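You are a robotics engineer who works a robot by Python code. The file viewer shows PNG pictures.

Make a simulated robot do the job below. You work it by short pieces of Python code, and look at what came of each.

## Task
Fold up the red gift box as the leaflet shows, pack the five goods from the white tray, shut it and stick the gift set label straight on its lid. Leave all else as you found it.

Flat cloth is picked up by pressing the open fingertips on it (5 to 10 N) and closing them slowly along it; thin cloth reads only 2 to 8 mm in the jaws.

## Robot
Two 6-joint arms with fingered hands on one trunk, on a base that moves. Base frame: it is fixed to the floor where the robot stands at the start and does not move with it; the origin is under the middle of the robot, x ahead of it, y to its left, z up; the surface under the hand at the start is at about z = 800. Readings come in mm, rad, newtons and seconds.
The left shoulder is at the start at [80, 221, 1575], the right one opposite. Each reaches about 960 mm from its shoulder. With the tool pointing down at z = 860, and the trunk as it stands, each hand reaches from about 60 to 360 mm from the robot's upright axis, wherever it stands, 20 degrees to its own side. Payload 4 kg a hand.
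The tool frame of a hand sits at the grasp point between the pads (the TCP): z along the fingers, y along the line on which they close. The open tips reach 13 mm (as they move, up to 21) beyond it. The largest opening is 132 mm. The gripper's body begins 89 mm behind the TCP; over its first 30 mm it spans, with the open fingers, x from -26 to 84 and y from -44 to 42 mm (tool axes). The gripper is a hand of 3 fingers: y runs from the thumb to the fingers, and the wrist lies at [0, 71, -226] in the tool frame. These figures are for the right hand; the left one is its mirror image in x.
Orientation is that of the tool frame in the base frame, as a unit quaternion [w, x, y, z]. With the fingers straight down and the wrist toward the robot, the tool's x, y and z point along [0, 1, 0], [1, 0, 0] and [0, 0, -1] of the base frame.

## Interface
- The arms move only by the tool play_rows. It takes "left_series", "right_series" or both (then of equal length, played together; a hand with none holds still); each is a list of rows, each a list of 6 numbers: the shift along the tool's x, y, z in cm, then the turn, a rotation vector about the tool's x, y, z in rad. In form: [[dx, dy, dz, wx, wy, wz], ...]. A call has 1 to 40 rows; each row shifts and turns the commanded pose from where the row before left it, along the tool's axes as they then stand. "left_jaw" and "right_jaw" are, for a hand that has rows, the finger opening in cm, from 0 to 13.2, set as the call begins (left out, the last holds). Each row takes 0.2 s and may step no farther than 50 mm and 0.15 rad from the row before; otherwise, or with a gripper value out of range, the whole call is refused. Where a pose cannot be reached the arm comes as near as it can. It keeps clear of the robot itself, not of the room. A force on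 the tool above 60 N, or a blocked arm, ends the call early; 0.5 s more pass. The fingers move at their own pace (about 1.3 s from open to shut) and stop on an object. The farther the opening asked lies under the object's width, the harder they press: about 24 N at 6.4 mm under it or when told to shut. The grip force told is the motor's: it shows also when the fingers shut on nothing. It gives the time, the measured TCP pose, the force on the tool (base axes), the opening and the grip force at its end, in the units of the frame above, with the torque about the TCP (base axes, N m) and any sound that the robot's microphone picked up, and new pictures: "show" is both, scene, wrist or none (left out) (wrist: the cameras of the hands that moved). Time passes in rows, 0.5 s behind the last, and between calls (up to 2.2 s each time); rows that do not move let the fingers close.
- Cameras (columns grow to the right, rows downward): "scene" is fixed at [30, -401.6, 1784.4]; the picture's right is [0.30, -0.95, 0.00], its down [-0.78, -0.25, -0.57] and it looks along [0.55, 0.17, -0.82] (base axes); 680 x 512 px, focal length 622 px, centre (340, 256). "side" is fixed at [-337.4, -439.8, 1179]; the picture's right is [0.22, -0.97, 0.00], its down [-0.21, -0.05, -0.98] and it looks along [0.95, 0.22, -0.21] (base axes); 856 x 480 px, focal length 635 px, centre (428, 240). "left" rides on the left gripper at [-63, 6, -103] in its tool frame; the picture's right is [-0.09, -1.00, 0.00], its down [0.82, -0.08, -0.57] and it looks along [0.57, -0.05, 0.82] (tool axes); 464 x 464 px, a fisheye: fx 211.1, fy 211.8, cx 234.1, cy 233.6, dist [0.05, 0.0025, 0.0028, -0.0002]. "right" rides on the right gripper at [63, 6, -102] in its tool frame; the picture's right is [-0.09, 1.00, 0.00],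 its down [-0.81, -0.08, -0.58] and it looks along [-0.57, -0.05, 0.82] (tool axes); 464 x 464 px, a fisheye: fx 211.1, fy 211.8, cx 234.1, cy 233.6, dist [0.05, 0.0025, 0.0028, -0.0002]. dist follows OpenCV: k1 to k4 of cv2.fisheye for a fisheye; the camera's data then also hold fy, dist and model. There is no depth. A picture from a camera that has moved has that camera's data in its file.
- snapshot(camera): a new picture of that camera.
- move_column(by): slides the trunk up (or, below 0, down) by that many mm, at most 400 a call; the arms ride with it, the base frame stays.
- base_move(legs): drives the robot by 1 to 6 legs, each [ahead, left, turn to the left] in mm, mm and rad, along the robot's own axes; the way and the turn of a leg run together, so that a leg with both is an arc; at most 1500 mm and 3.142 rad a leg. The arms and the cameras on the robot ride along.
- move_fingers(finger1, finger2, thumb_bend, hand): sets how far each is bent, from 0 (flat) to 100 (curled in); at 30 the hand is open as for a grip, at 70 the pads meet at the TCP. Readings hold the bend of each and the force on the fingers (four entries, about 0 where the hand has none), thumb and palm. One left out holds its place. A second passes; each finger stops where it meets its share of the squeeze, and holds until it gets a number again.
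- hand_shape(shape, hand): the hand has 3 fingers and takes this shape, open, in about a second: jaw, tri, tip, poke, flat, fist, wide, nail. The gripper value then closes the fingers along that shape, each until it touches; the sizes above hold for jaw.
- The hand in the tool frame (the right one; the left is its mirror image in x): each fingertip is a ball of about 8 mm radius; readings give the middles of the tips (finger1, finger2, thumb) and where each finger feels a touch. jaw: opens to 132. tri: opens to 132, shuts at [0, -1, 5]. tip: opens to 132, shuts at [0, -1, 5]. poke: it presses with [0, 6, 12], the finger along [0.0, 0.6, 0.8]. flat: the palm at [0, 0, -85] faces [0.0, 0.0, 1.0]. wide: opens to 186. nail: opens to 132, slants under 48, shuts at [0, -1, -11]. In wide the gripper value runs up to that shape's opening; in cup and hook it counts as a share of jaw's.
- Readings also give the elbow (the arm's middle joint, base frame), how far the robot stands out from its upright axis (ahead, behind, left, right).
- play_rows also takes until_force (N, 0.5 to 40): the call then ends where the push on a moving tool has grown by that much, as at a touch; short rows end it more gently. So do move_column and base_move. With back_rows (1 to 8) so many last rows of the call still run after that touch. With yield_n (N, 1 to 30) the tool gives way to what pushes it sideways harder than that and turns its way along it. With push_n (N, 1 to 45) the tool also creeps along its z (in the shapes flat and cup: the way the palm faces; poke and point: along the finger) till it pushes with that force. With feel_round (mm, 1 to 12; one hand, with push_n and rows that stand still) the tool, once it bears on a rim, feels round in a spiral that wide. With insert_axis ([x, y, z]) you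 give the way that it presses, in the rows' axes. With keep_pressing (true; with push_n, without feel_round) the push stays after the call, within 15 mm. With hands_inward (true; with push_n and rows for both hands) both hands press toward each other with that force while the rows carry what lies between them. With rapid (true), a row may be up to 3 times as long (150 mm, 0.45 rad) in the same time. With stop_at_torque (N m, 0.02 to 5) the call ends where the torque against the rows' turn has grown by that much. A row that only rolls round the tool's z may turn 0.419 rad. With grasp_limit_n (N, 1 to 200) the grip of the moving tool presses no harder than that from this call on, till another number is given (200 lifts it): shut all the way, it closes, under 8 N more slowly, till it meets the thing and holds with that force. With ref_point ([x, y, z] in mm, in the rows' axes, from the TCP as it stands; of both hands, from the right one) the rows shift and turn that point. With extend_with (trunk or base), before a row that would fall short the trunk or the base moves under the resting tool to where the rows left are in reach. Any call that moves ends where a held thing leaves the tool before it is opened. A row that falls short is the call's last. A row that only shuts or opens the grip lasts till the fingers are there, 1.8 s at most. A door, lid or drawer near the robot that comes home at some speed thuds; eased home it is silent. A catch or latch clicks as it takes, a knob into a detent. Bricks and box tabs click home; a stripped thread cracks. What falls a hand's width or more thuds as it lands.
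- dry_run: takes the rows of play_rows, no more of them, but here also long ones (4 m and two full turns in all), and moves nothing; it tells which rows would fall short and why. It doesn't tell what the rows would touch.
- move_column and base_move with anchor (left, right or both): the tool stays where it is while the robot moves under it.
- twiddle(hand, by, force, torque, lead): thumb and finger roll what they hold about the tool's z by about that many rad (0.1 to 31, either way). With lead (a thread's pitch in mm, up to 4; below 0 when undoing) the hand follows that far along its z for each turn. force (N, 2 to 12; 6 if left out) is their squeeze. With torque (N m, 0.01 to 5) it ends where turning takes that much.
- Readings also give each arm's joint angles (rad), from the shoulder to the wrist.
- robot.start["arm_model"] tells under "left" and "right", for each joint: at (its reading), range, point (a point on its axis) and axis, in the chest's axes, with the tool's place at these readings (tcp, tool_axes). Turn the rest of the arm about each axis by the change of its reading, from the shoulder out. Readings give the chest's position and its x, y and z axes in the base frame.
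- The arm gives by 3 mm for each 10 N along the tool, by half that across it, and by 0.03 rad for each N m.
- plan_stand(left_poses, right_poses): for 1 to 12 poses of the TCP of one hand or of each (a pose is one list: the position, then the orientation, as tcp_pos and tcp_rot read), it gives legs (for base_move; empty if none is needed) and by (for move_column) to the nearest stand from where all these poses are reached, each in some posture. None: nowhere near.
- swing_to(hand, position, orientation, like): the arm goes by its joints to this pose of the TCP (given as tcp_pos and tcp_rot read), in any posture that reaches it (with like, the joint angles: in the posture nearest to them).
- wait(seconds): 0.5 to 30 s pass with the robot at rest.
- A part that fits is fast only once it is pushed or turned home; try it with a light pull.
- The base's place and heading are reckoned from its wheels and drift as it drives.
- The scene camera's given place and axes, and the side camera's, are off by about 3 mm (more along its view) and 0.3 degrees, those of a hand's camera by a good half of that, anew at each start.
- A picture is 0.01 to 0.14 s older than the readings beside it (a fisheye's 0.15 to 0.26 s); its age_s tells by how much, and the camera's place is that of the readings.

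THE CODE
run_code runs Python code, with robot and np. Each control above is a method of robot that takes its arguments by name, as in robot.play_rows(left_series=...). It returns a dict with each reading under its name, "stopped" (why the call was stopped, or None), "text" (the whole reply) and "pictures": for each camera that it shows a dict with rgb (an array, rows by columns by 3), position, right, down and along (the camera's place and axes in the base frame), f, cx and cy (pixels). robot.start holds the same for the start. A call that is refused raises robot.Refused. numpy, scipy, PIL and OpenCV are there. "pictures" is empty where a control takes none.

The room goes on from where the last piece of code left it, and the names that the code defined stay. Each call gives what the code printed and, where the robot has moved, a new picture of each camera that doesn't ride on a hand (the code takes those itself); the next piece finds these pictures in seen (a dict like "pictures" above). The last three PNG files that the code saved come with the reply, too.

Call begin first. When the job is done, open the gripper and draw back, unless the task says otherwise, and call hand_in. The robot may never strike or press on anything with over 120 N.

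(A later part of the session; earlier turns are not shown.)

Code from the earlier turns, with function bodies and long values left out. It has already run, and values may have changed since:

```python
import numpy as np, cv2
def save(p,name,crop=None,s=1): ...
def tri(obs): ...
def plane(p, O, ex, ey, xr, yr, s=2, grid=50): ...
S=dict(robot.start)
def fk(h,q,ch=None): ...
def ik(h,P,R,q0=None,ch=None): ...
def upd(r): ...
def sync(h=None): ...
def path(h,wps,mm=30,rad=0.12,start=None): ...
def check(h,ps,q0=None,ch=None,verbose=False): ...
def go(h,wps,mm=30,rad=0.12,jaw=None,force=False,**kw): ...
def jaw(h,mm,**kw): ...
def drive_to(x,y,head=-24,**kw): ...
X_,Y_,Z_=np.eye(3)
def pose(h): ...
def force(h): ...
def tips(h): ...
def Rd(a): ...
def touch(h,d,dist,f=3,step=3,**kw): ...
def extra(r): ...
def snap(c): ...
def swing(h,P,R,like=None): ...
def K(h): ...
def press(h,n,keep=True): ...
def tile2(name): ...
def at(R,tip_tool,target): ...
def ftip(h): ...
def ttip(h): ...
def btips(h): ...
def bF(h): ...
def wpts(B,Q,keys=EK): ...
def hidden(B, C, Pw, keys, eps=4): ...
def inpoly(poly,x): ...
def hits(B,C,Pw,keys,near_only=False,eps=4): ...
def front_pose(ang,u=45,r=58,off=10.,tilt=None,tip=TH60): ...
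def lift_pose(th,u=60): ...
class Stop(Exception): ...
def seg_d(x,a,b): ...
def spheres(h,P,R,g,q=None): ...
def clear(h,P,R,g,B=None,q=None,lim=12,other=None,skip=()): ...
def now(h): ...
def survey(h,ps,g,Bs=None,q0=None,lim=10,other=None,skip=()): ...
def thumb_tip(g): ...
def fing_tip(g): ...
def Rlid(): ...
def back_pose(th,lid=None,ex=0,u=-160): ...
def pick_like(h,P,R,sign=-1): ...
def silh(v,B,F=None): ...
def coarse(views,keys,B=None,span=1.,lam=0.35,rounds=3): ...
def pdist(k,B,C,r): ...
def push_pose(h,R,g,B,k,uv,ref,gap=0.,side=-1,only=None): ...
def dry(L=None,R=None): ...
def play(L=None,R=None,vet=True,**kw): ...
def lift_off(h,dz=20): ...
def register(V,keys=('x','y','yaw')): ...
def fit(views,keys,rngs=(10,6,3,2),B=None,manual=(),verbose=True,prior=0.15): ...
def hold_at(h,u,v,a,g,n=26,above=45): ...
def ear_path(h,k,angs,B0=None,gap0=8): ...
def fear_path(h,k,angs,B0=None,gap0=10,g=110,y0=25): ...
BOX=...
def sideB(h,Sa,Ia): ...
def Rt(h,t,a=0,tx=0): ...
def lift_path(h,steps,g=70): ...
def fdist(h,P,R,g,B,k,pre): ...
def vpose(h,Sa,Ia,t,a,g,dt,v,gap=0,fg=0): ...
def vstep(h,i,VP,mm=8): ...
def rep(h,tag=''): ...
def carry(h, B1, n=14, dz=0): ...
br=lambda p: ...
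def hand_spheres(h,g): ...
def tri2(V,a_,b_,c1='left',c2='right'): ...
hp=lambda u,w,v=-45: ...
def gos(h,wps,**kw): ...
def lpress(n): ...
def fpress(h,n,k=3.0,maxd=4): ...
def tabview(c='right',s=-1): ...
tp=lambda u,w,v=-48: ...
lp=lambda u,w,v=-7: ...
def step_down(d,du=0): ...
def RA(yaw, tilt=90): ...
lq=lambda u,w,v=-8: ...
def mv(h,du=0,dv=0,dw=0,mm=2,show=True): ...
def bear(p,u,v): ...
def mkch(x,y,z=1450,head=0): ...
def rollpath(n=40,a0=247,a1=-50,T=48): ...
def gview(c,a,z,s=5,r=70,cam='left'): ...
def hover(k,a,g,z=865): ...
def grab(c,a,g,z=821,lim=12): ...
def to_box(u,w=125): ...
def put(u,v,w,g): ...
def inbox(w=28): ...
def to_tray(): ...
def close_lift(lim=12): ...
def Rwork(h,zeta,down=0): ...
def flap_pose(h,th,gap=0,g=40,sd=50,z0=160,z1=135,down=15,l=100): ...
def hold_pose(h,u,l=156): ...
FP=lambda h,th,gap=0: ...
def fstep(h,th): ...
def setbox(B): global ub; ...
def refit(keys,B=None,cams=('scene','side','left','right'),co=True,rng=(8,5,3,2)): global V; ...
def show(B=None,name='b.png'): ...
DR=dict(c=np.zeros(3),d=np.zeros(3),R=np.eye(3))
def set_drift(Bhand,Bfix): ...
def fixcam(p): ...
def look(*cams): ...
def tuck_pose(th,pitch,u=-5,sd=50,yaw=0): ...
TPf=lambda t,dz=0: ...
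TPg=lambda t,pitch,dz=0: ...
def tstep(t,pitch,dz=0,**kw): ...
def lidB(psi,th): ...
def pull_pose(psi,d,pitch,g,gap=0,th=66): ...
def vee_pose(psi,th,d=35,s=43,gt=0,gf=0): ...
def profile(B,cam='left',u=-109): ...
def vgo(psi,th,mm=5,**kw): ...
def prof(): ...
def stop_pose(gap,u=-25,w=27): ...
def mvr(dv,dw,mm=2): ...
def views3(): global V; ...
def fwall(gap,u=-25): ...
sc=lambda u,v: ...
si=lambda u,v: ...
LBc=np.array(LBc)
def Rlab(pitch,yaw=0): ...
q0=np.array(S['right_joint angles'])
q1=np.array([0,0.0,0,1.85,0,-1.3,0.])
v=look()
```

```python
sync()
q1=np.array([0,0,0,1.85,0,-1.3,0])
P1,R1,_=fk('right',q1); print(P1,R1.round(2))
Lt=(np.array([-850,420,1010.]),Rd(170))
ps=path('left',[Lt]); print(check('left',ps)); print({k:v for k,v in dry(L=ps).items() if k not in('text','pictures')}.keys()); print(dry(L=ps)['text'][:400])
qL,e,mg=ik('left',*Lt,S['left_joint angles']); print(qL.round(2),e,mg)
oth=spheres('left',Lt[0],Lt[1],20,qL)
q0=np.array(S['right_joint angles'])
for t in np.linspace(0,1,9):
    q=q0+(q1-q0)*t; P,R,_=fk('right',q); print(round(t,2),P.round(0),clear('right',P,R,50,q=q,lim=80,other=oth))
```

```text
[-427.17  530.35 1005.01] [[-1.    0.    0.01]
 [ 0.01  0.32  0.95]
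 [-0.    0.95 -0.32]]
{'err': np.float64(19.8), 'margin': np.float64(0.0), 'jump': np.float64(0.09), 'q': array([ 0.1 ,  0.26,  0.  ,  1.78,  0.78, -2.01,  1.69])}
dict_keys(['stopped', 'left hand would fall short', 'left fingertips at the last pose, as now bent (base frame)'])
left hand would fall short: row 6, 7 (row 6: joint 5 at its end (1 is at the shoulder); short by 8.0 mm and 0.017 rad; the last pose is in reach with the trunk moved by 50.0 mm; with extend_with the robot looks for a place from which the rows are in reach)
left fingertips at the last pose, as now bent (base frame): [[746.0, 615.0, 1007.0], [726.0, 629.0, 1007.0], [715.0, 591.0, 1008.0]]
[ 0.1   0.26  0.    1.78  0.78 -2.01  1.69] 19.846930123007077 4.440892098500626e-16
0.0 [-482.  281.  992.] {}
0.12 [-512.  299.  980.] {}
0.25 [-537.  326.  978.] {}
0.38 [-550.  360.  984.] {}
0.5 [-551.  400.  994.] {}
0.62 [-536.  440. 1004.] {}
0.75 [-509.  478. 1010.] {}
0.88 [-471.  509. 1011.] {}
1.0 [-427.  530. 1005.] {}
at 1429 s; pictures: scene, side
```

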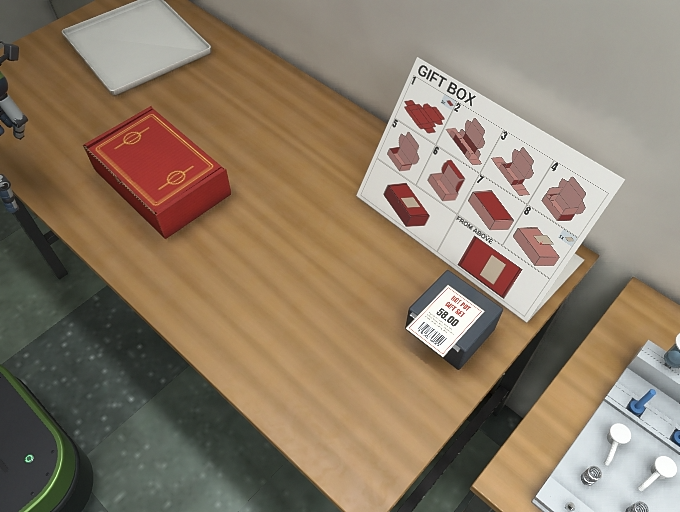

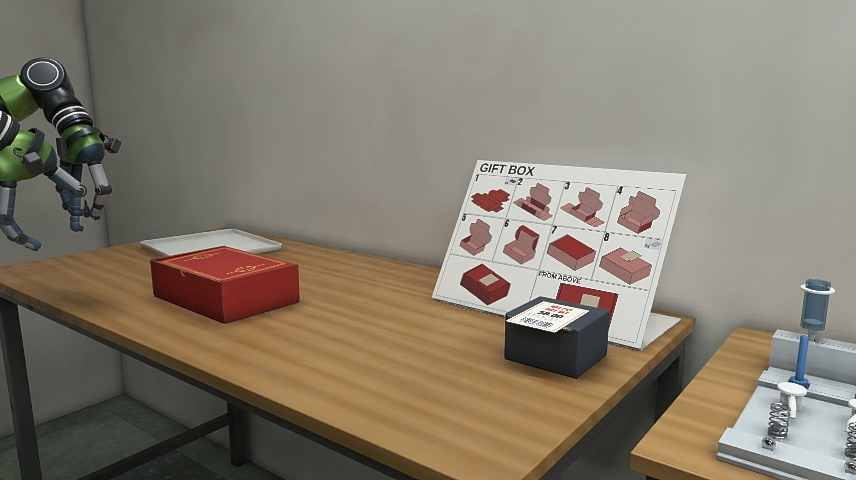

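```python
for P,a in [([-850,420,990],195),([-850,440,990],200),([-830,440,990],195),([-850,450,1000],210)]:
    Lt=(np.array(P,float),Rd(a))
    ps=path('left',[Lt]); c=check('left',ps); print(P,a,c)
```

```text
[-850, 420, 990] 195 {'err': np.float64(0.0), 'margin': np.float64(0.19), 'jump': np.float64(0.06), 'q': array([ 0.11,  0.21,  0.  ,  1.81,  0.71, -1.81,  1.98])}
[-850, 440, 990] 200 {'err': np.float64(0.0), 'margin': np.float64(0.26), 'jump': np.float64(0.06), 'q': array([ 0.1 ,  0.24,  0.  ,  1.76,  0.68, -1.75,  2.04])}
[-830, 440, 990] 195 {'err': np.float64(0.0), 'margin': np.float64(0.23), 'jump': np.float64(0.06), 'q': array([ 0.06,  0.25,  0.  ,  1.75,  0.7 , -1.77,  2.  ])}
[-850, 450, 1000] 210 {'err': np.float64(0.0), 'margin': np.float64(0.34), 'jump': np.float64(0.06), 'q': array([ 0.09,  0.25,  0.  ,  1.79,  0.62, -1.67,  2.19])}
at 1429 s; pictures: none, as the robot has not moved
```

```python
go('left',[(np.array([-850,450,1000.]),Rd(210))])
swing('right',P1,R1,like=q1)
print(pose('right'),S['right_joint angles'])
```

```text
(array([-427.07,  530.68, 1006.2 ]), array([[-1.  , -0.  ,  0.01],
       [ 0.01,  0.32,  0.95],
       [-0.  ,  0.95, -0.32]])) [-0.005, -0.003, 0.0, 1.855, -0.005, -1.299, 0.005]
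at 1436 s; pictures: scene, side
```

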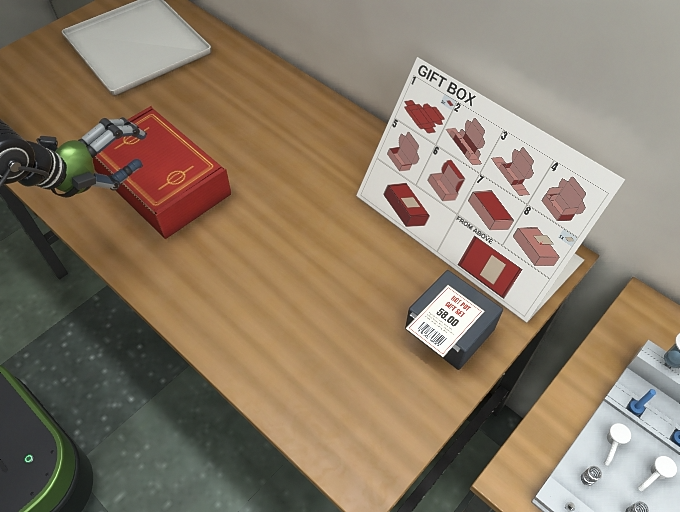

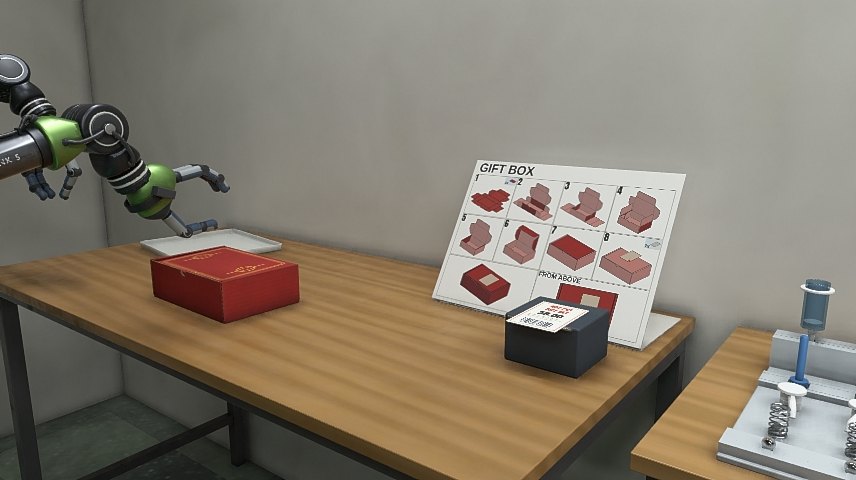

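```python
drive_to(-77,-75)
v=look()
print(pose('right'),pose('left')[0])
save(v['right'],'a.png',s=2); save(v['left'],'b.png',s=2)
```

```text
None [] [-44.8, 90.6, -0.42] [-64.55 -77.78   0.  ]
(array([ 157.7 ,  573.42, 1004.8 ]), array([[-1.  , -0.  ,  0.  ],
       [ 0.  ,  0.32,  0.95],
       [-0.  ,  0.95, -0.32]])) [-264.01  486.04 1001.5 ]
at 1439 s; pictures: scene, side, a.png, b.png
```

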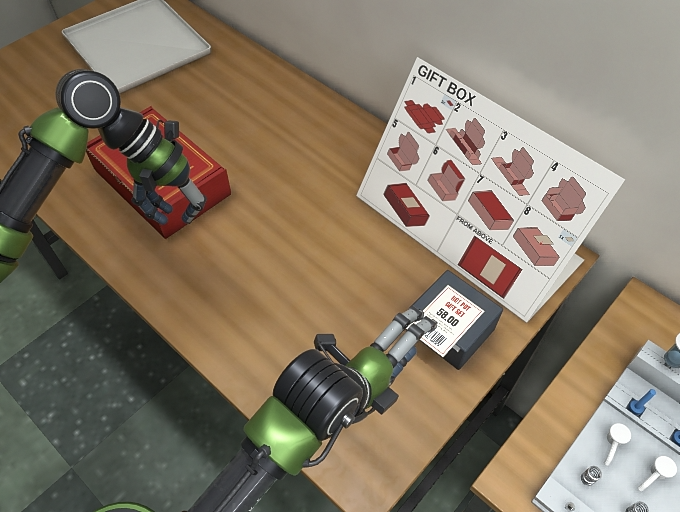

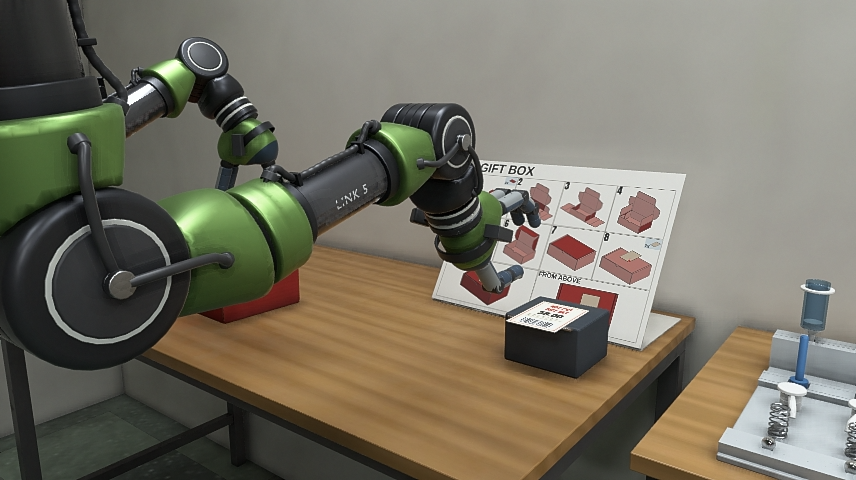

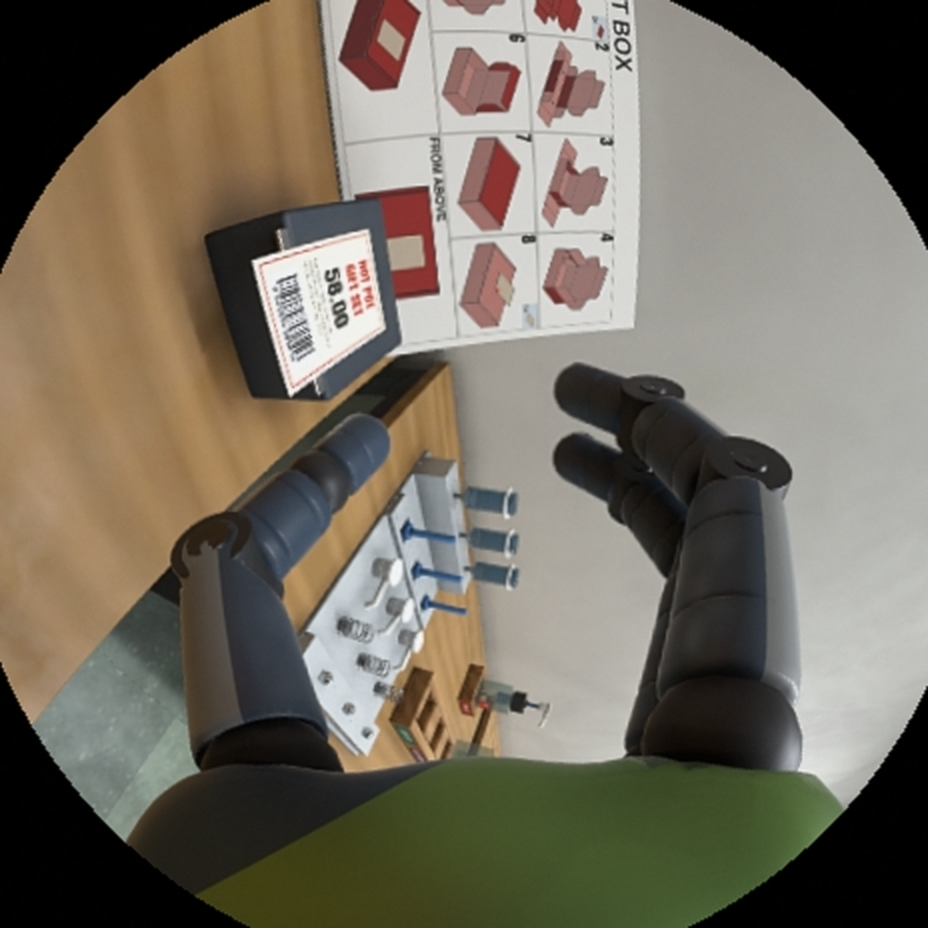

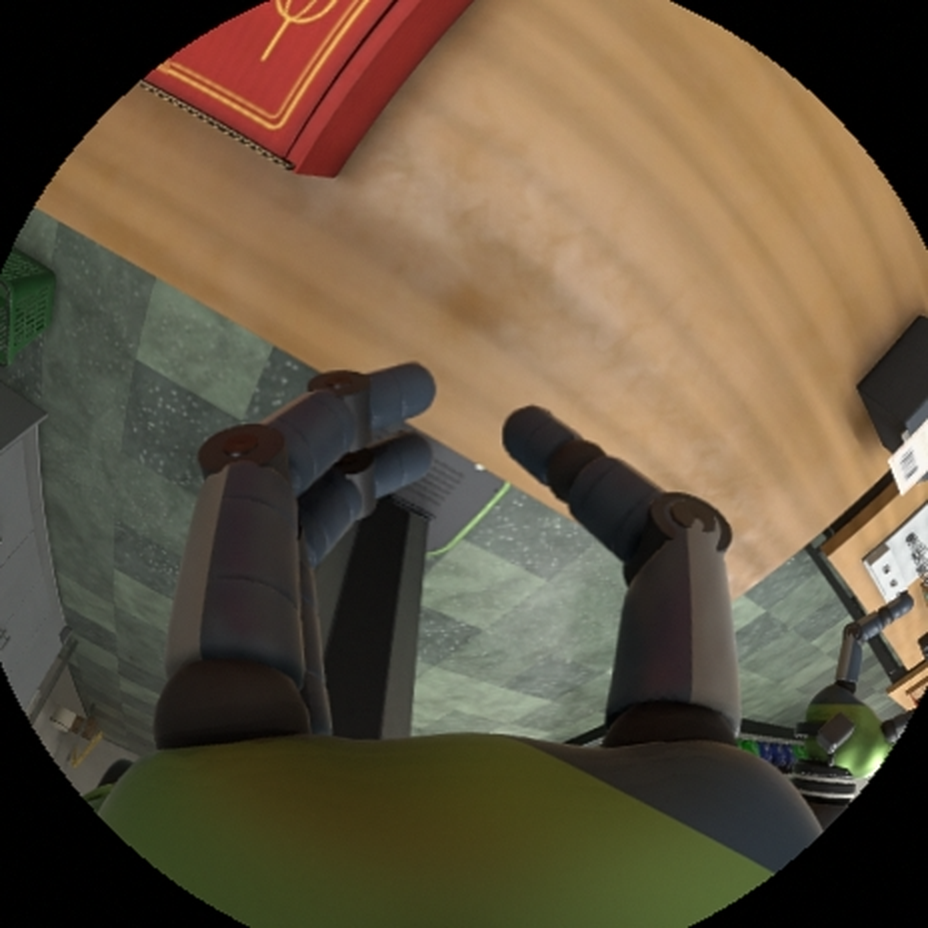

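```python
sc,sd,rt=v['scene'],v['side'],v['right']
cs={'TL':((417.5,57.5),(478,160.5)),'TR':((625,179.5),(686,174)),'BL':((356.5,196),(432,297.5)),'BR':((527,322),(641,349))}
C={}
for k,(a,b) in cs.items():
    C[k],e=tri([(sc,*a),(sd,*b)]); print(k,C[k].round(0),e)
ex=C['BR']-C['BL']; ex/=np.linalg.norm(ex); ey=C['TL']-C['BL']; ey-=ex*(ey@ex); H=np.linalg.norm(ey); ey/=H
print(ex,ey,H)
LF=(C['BL'],ex,ey)
save(plane(sc,C['BL'],ex,ey,(-5,390),(-5,290),s=3,grid=0),'a.png')
save(plane(rt,C['BL'],ex,ey,(-5,390),(-5,290),s=3,grid=0),'b.png')
```

```text
TL [-176.  993. 1064.] [array([-0.5, -0.1]), array([0.4, 0. ])]
TR [ 243.  976. 1066.] [array([-0.9, -0.2]), array([ 0.8, -0.1])]
BL [-180.  841.  806.] [array([-0.2, -0. ]), array([0.1, 0. ])]
BR [239. 827. 805.] [array([-0.3, -0.1]), array([0.4, 0. ])]
[ 1.   -0.03 -0.  ] [0.02 0.51 0.86] 299.2917382699616
at 1439 s; pictures: a.png, b.png
```

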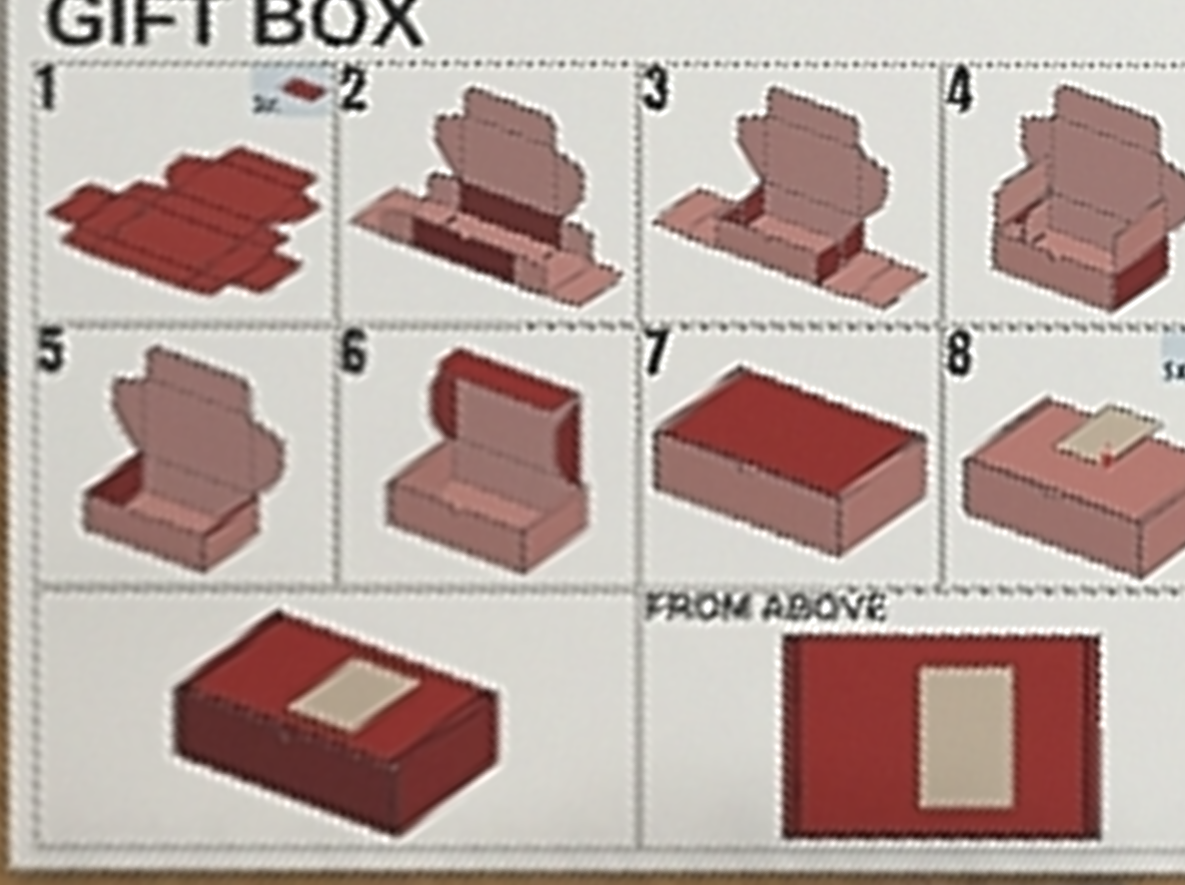

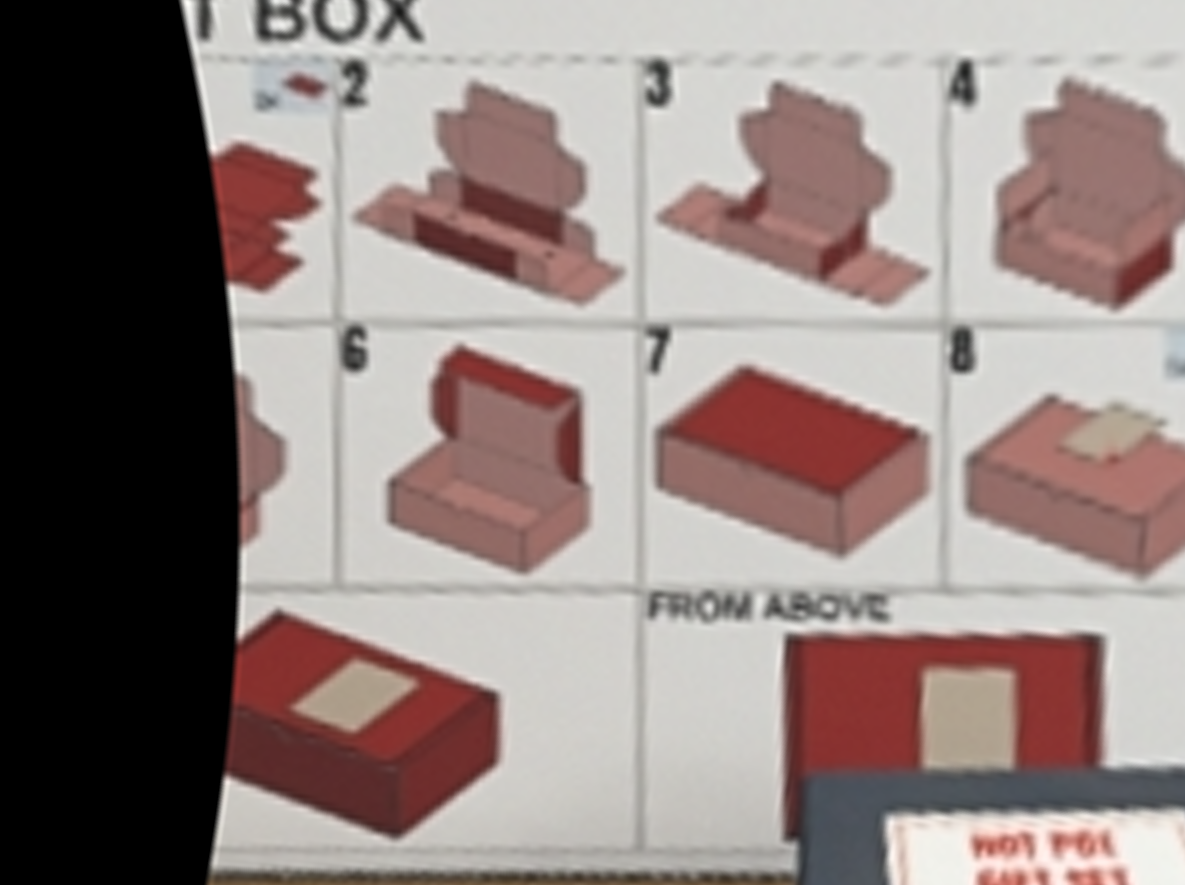

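```python
wp=[(np.array([146,520,1000.]),Rlab(10)),(np.array([146,540,920.]),Rlab(0)),(np.array([146,570,885.]),Rlab(0))]
ps=path('right',wp); print(check('right',ps)); print(dry(R=ps)['text'][:300])
q=np.array(S['right_joint angles'])
for P,R in ps+[(np.array([146,648,877.]),Rlab(0))]:
    q,e,mg=ik('right',P,R,q); n,Cc,r=spheres('right',P,R,40,q); _,_,pts=fk('right',q)
    print(P.round(0),round(e,1),round(mg,2),q.round(2),'lowest',(Cc[:,2]-r).min().round(0),n[np.argmin(Cc[:,2]-r)],'elbow',pts[3].round(0))
```

```text
{'err': np.float64(0.0), 'margin': np.float64(0.62), 'jump': np.float64(0.17), 'q': array([-0.03, -0.04,  0.  ,  1.34, -0.05, -0.43,  0.06])}
every row is in reach
right fingertips at the last pose, as now bent (base frame): [[470.0, -356.0, 918.0], [460.0, -378.0, 918.0], [464.0, -367.0, 853.0]]
[ 152.  547. 1002.] 0.0 0.67 [-0.01 -0.09  0.    1.9  -0.01 -1.18  0.01] lowest 948.0 t1 elbow [ 155.    4. 1083.]
[ 146.  520. 1000.] 0.0 0.62 [-0.03 -0.19  0.    1.94 -0.02 -1.05  0.03] lowest 942.0 t1 elbow [ 156.  -33. 1085.]
[146. 527. 973.] 0.0 0.74 [-0.03 -0.19  0.    1.83 -0.02 -0.88  0.04] lowest 913.0 t1 elbow [ 156.  -33. 1085.]
[146. 533. 947.] 0.0 0.87 [-0.03 -0.18  0.    1.7  -0.03 -0.71  0.04] lowest 883.0 t1 elbow [ 156.  -27. 1084.]
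[146. 540. 920.] 0.0 1.0 [-0.03 -0.15  0.    1.56 -0.04 -0.54  0.05] lowest 854.0 t1 elbow [ 155.  -17. 1084.]
[146. 555. 902.] 0.0 1.06 [-0.03 -0.1   0.    1.45 -0.04 -0.48  0.06] lowest 836.0 t1 elbow [ 155.    3. 1083.]
[146. 570. 885.] 0.0 1.11 [-0.03 -0.04  0.    1.34 -0.05 -0.43  0.06] lowest 819.0 t1 elbow [ 154.   25. 1084.]
[146. 648. 877.] 0.0 0.79 [-0.02  0.2   0.    1.02 -0.05 -0.35  0.06] lowest 811.0 t1 elbow [ 152.  114. 1101.]
at 1439 s; pictures: scene, side
```

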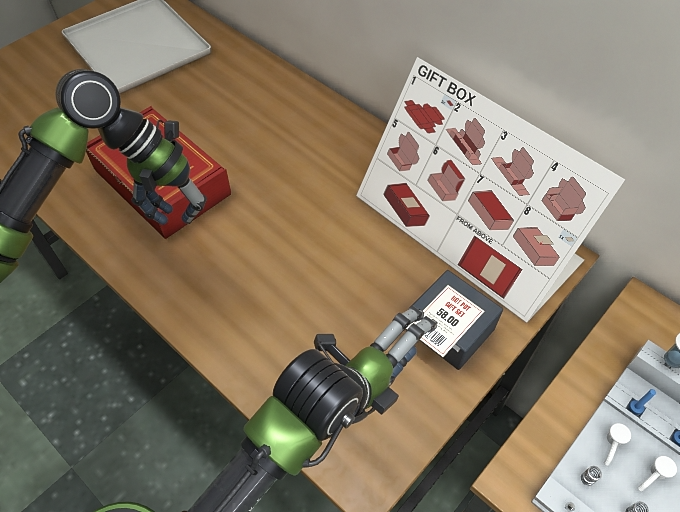

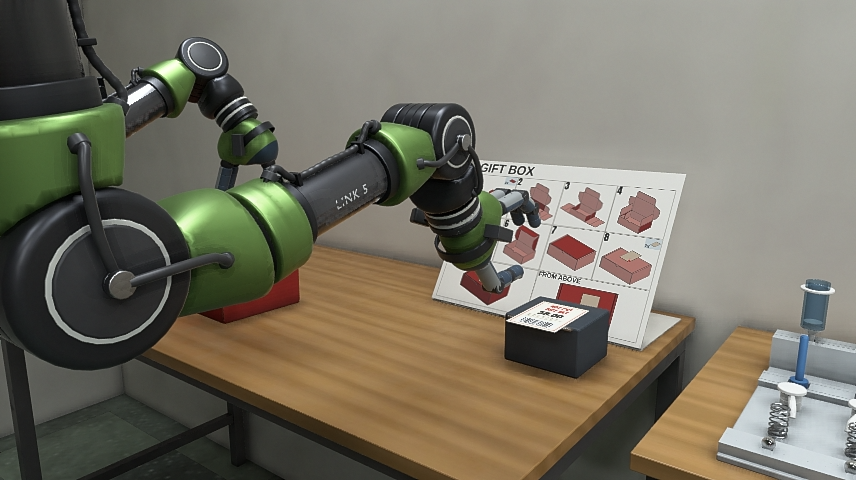

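```python
P_=[]
go('right',[(np.array([146,600,990.]),Rlab(15))],jaw=26); upd(robot.wait(seconds=0.5)); P_.append(snap('right'))
go('right',[(np.array([200,590,940.]),Rlab(5))]); upd(robot.wait(seconds=0.5)); P_.append(snap('right'))
go('right',[(np.array([146,590,905.]),Rlab(0))]); upd(robot.wait(seconds=0.5)); P_.append(snap('right'))
for i,p in enumerate(P_):
    save(plane(p,[0,0,877],X_,Y_,(70,220),(610,790),s=5,grid=10),'abc'[i]+'.png')
rep('right')
```

```text
gap 26.0 F [0.18 0.09 0.1 ] Fo [-1.07 -0.11  0.4 ] [0.1, 0.0, 0.1, 0.0, 0.0, 0.0] [[638.0, 39.0, 125.0], [662.0, 42.0, 124.0], [651.0, 40.0, 84.0]] []
at 1444 s; pictures: scene, side, a.png, b.png, c.png
```

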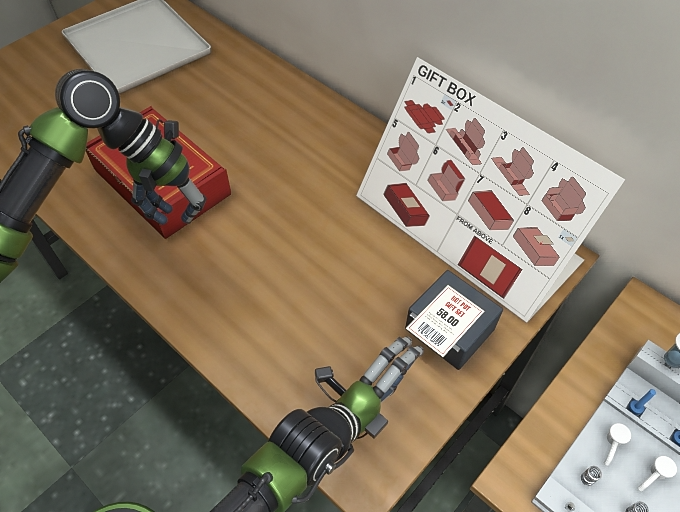

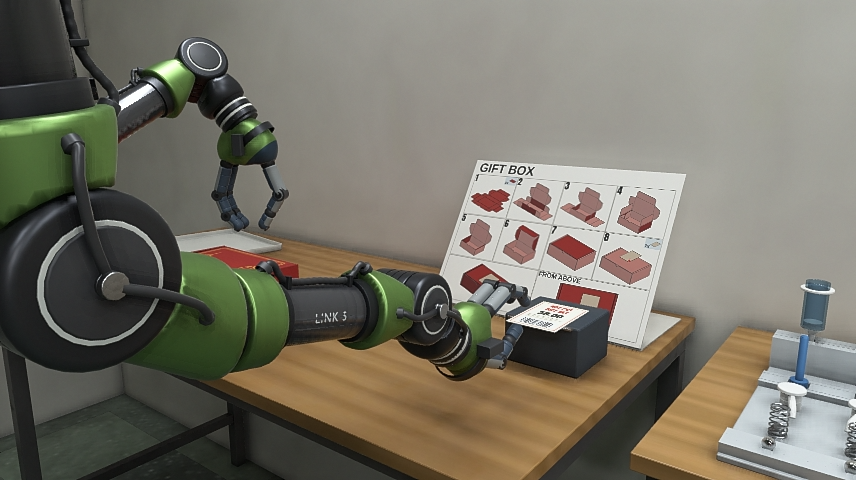

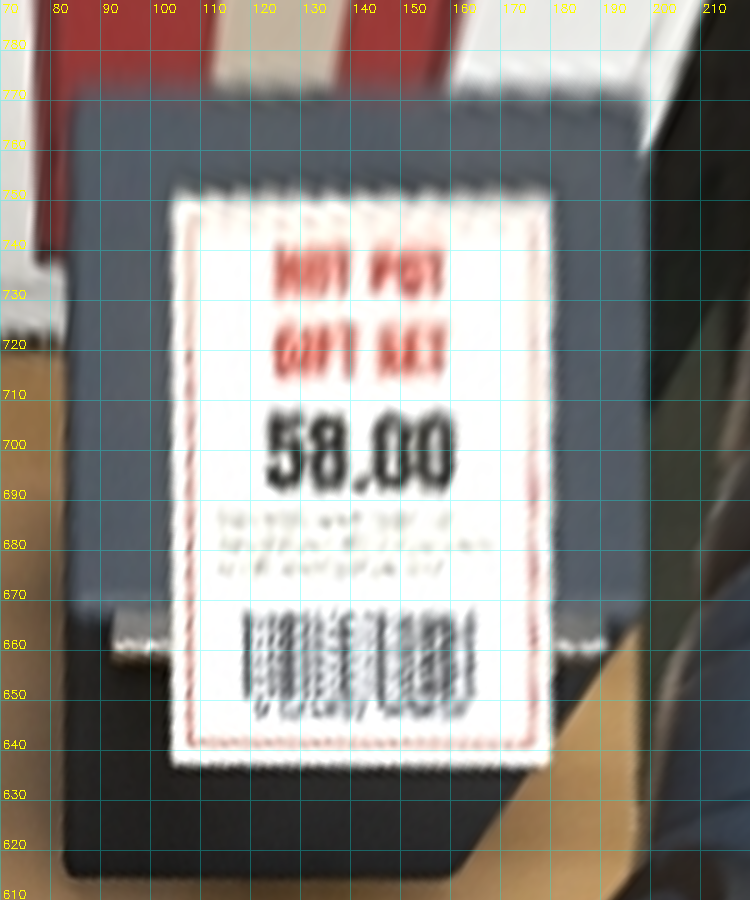

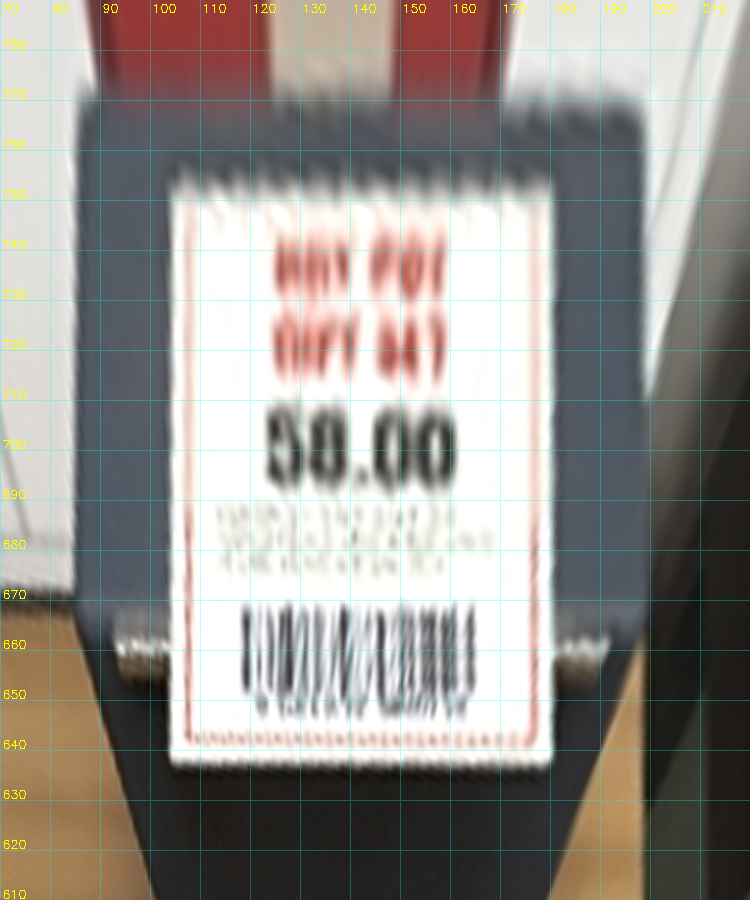

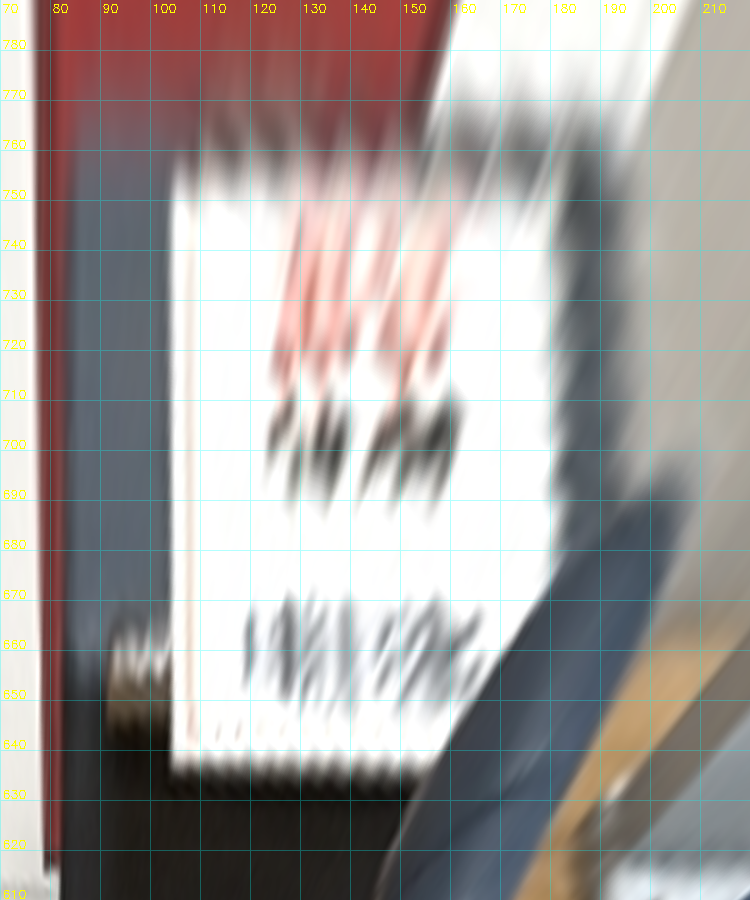

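```python
RL=Rlab(0)
go('right',[(np.array([142.3,610,877.5]),RL)],mm=15)
r=touch('right',[0,1,0],35,f=1.5,step=5); print(r['stopped'])
upd(robot.wait(seconds=0.5)); print(pose('right')[0],tips('right')); rep('right')
v=look('right','side'); save(v['right'],'a.png',s=2); save(v['side'],'b.png',crop=(460,260,640,400),s=5)
```

```text
None
[142.88 644.32 877.3 ] [[130.07 648.62 897.07]
 [154.77 649.73 896.2 ]
 [143.03 648.26 856.09]]
 gap 26.0 F [-0.58  0.03  0.9 ] Fo [ 0.27 -0.08  0.5 ] [0.0, 0.1, 0.1, 0.0, 0.1, 0.0] [[633.0, 94.0, 97.0], [658.0, 97.0, 96.0], [646.0, 95.0, 56.0]] []
at 1448 s; pictures: scene, side, a.png, b.png
```

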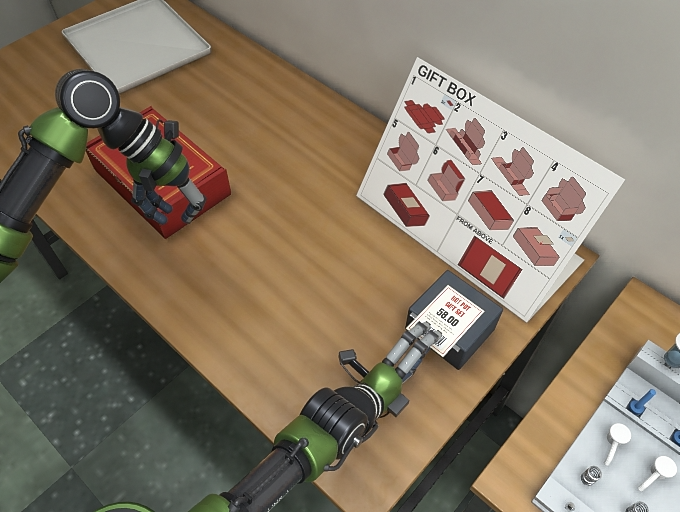

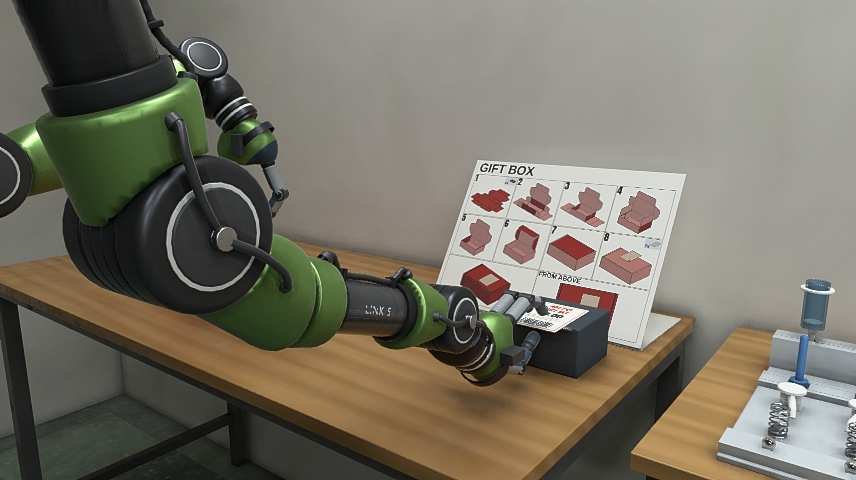

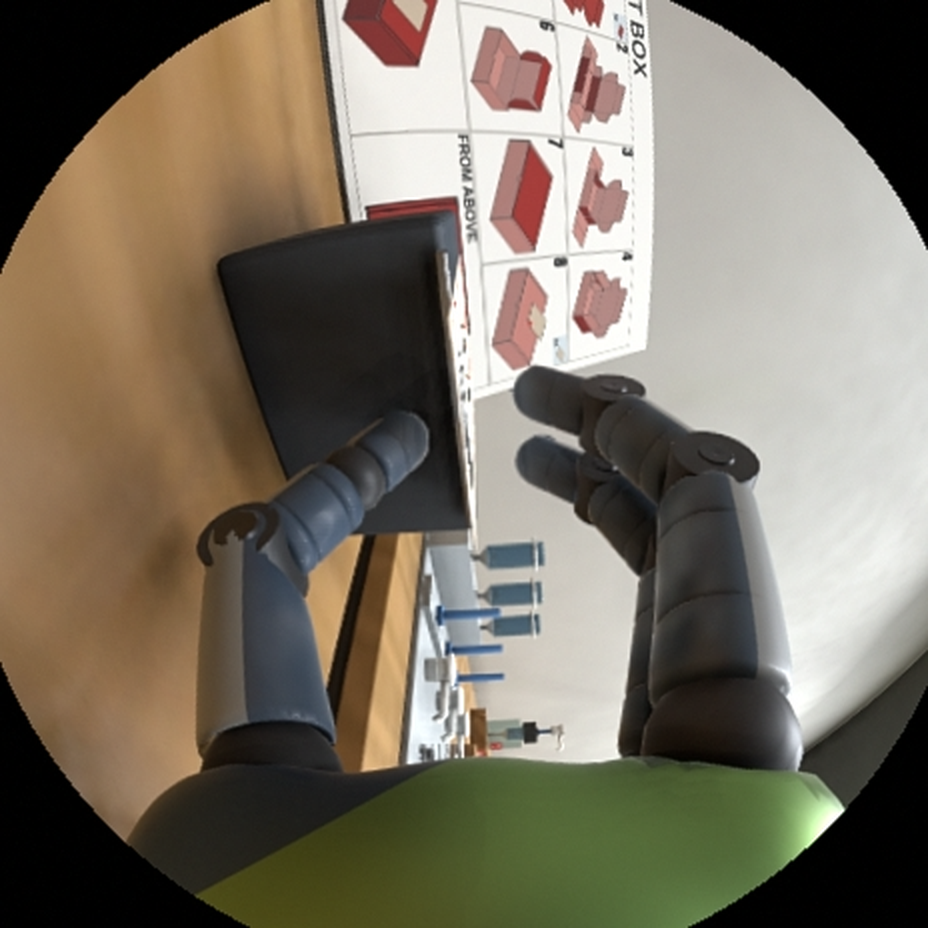

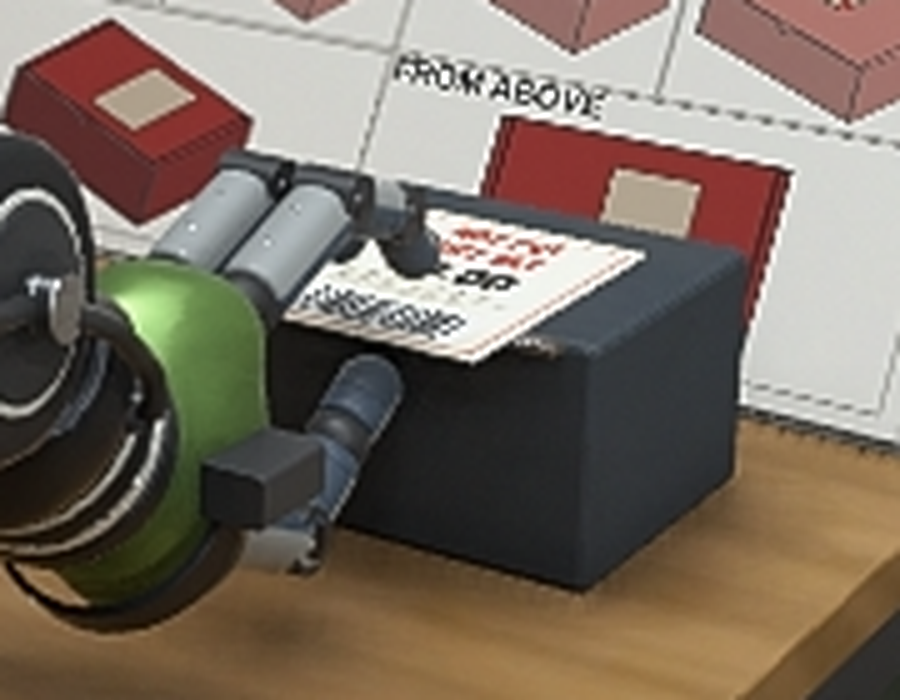

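```python
ref_scene=snap('scene'); ref_side=snap('side')
r=jaw('right',0,grasp_limit_n=14); print(r['stopped'])
r=upd(robot.wait(seconds=1)); print(pose('right')[0],tips('right')); rep('right'); print(r['text'])
v=look('right','side'); save(v['right'],'a.png',s=2); save(v['side'],'b.png',crop=(460,260,640,400),s=5)
```

```text
None
[142.92 644.23 877.3 ] [[130.43 649.89 883.26]
 [154.83 648.01 884.11]
 [143.44 646.61 870.99]]
 gap 0.0 F [-0.22 -0.   -0.1 ] Fo [-1.21 -0.07  0.8 ] [6.0, 5.6, 0.1, 0.0, 11.7, 0.1] [[633.0, 96.0, 83.0], [658.0, 95.0, 84.0], [647.0, 93.0, 71.0]] []
t: 1450.5
left_tcp_pos: [552.2, 44.7, 1002.0]
left_tcp_rot: [0.001, -0.055, 0.999, -0.001]
left_wrist_force: [0.5, 1.1, 0.8]
left_mean force: [0.18, 0.04, -0.21]
left_torque: [-0.02, -0.01, -0.01]
left_finger_gap: 20.2
left_finger_force: 0.1
left_shape: jaw
left_bend: [64.0, 64.0, 64.0]
left_finger forces: [0.0, 0.0, 0.1, 0.1, 0.1, 0.1]
left_fingertips: [[-11.1, 17.9, 5.2], [12.6, 17.4, 5.6], [0.3, -19.1, 4.0]]
left_joint angles: [0.096, 0.234, 0.0, 1.815, 0.627, -1.679, 2.196]
left_elbow: [236.3, 219.8, 1106.0]
right_tcp_pos: [530.4, -392.6, 877.3]
right_tcp_rot: [0.593, 0.594, 0.385, 0.383]
right_wrist_force: [0.1, 0.2, -0.1]
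right_mean force: [-0.02, -0.17, 0.05]
right_torque: [0.0, -0.02, 0.01]
right_finger_gap: 0.0
right_finger_force: 14.2
right_shape: jaw
right_bend: [71.0, 71.0, 72.0]
right_finger forces: [6.0, 5.6, 0.1, 0.0, 11.7, 0.1]
right_fingertips: [[12.5, 6.0, 5.6], [-11.9, 6.8, 3.8], [-0.5, -6.3, 2.4]]
right_touch: [[11.1, -0.2, 3.7], [-12.4, 0.5, 4.1], [-0.3, -0.2, 2.8]]
right_joint angles: [-0.038, 0.176, 0.0, 1.059, -0.084, -0.367, 0.103]
right_elbow: [34.7, -183.4, 1097.2]
trunk travel left (down, up): [-713.0, 127.0]
robot x, y, heading: [-44.8, 90.6, -0.42]
stands out: [737.0, 290.0, 319.0, 295.0]
chest position: [-39.4, 88.1, 1460.6]
chest axes: [[0.9121, -0.4101, -0.0025], [0.4101, 0.9121, -0.0001], [0.0023, -0.0009, 1.0]]
at 1451 s; pictures: scene, side, a.png, b.png
```

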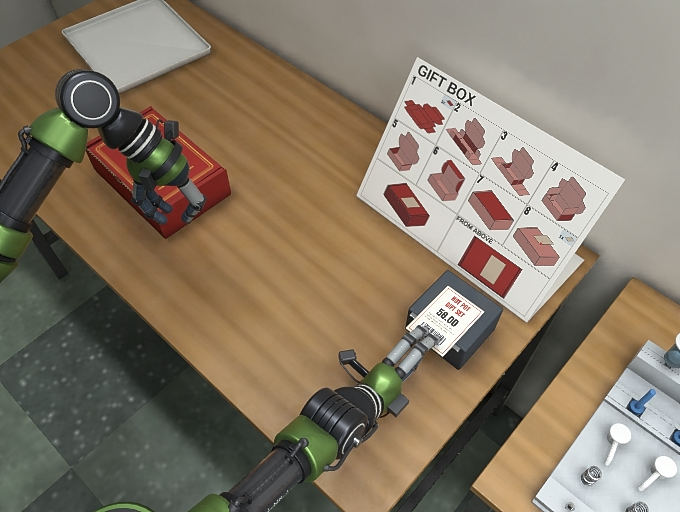

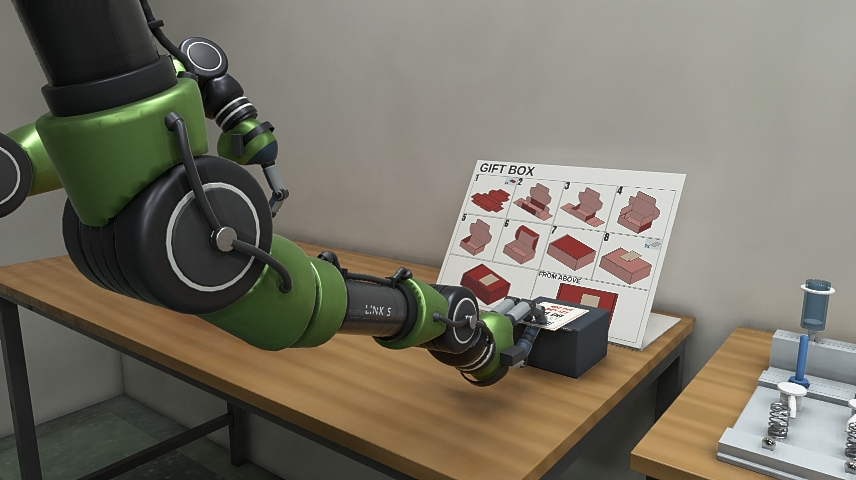

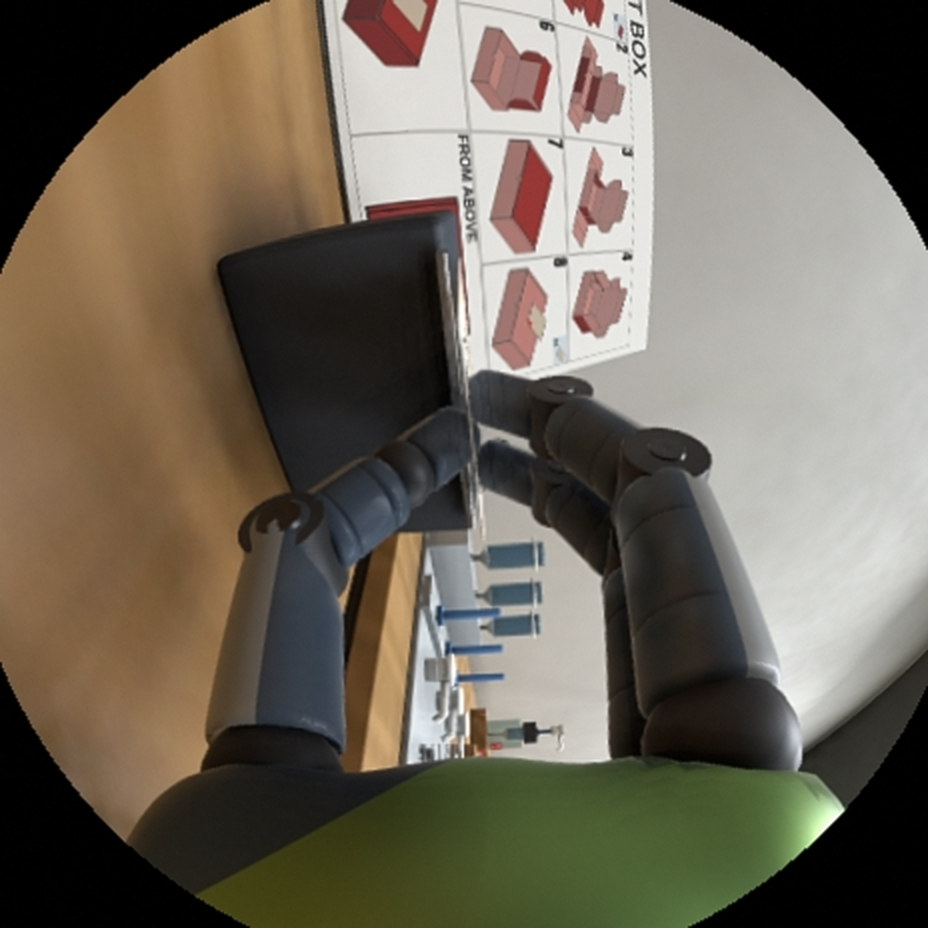

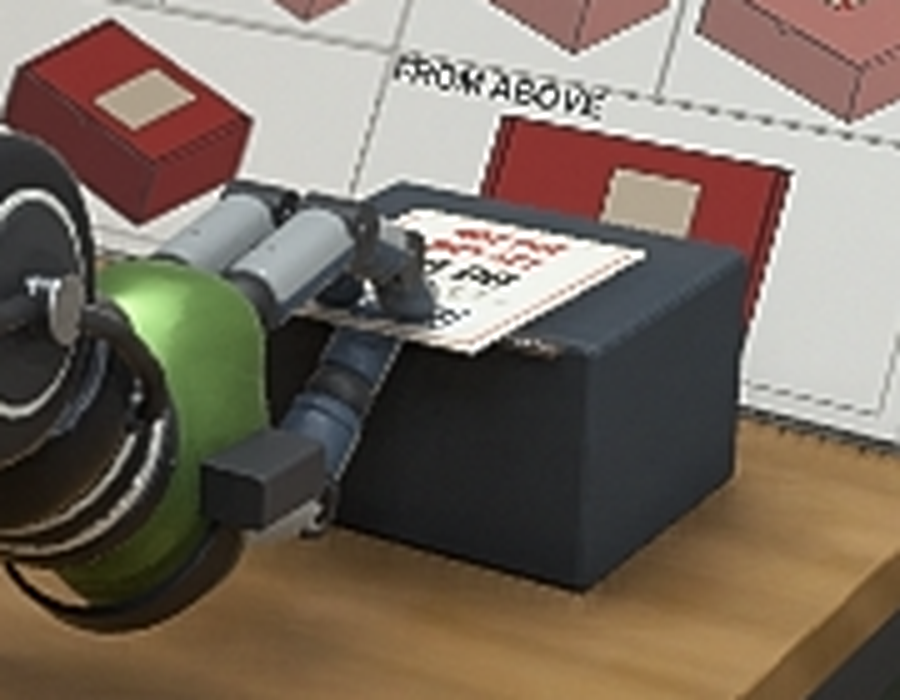

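```python
for i in range(3):
    r=touch('right',[0,0,1],5,f=4,step=2.5); print(r['stopped'],extra(r),pose('right')[0],force('right'))
    if r['stopped']: break
upd(robot.wait(seconds=0.5)); rep('right')
v=look('right','side'); save(v['right'],'a.png',s=2); save(v['side'],'b.png',crop=(460,260,640,400),s=5)
```

```text
None [] [142.99 643.6  883.7 ] [-0.04  0.09  0.  ]
None [] [143.07 644.4  887.6 ] [ 0.11  0.49 -0.4 ]
None [] [143.63 643.88 891.9 ] [ 0.42  0.29 -0.2 ]
 gap 0.0 F [-0.49  0.08  0.3 ] Fo [ 0.13  0.4  -0.4 ] [6.0, 5.7, 0.1, 0.0, 11.8, 0.0] [[634.0, 95.0, 98.0], [658.0, 95.0, 99.0], [647.0, 93.0, 86.0]] []
at 1454 s; pictures: scene, side, a.png, b.png
```

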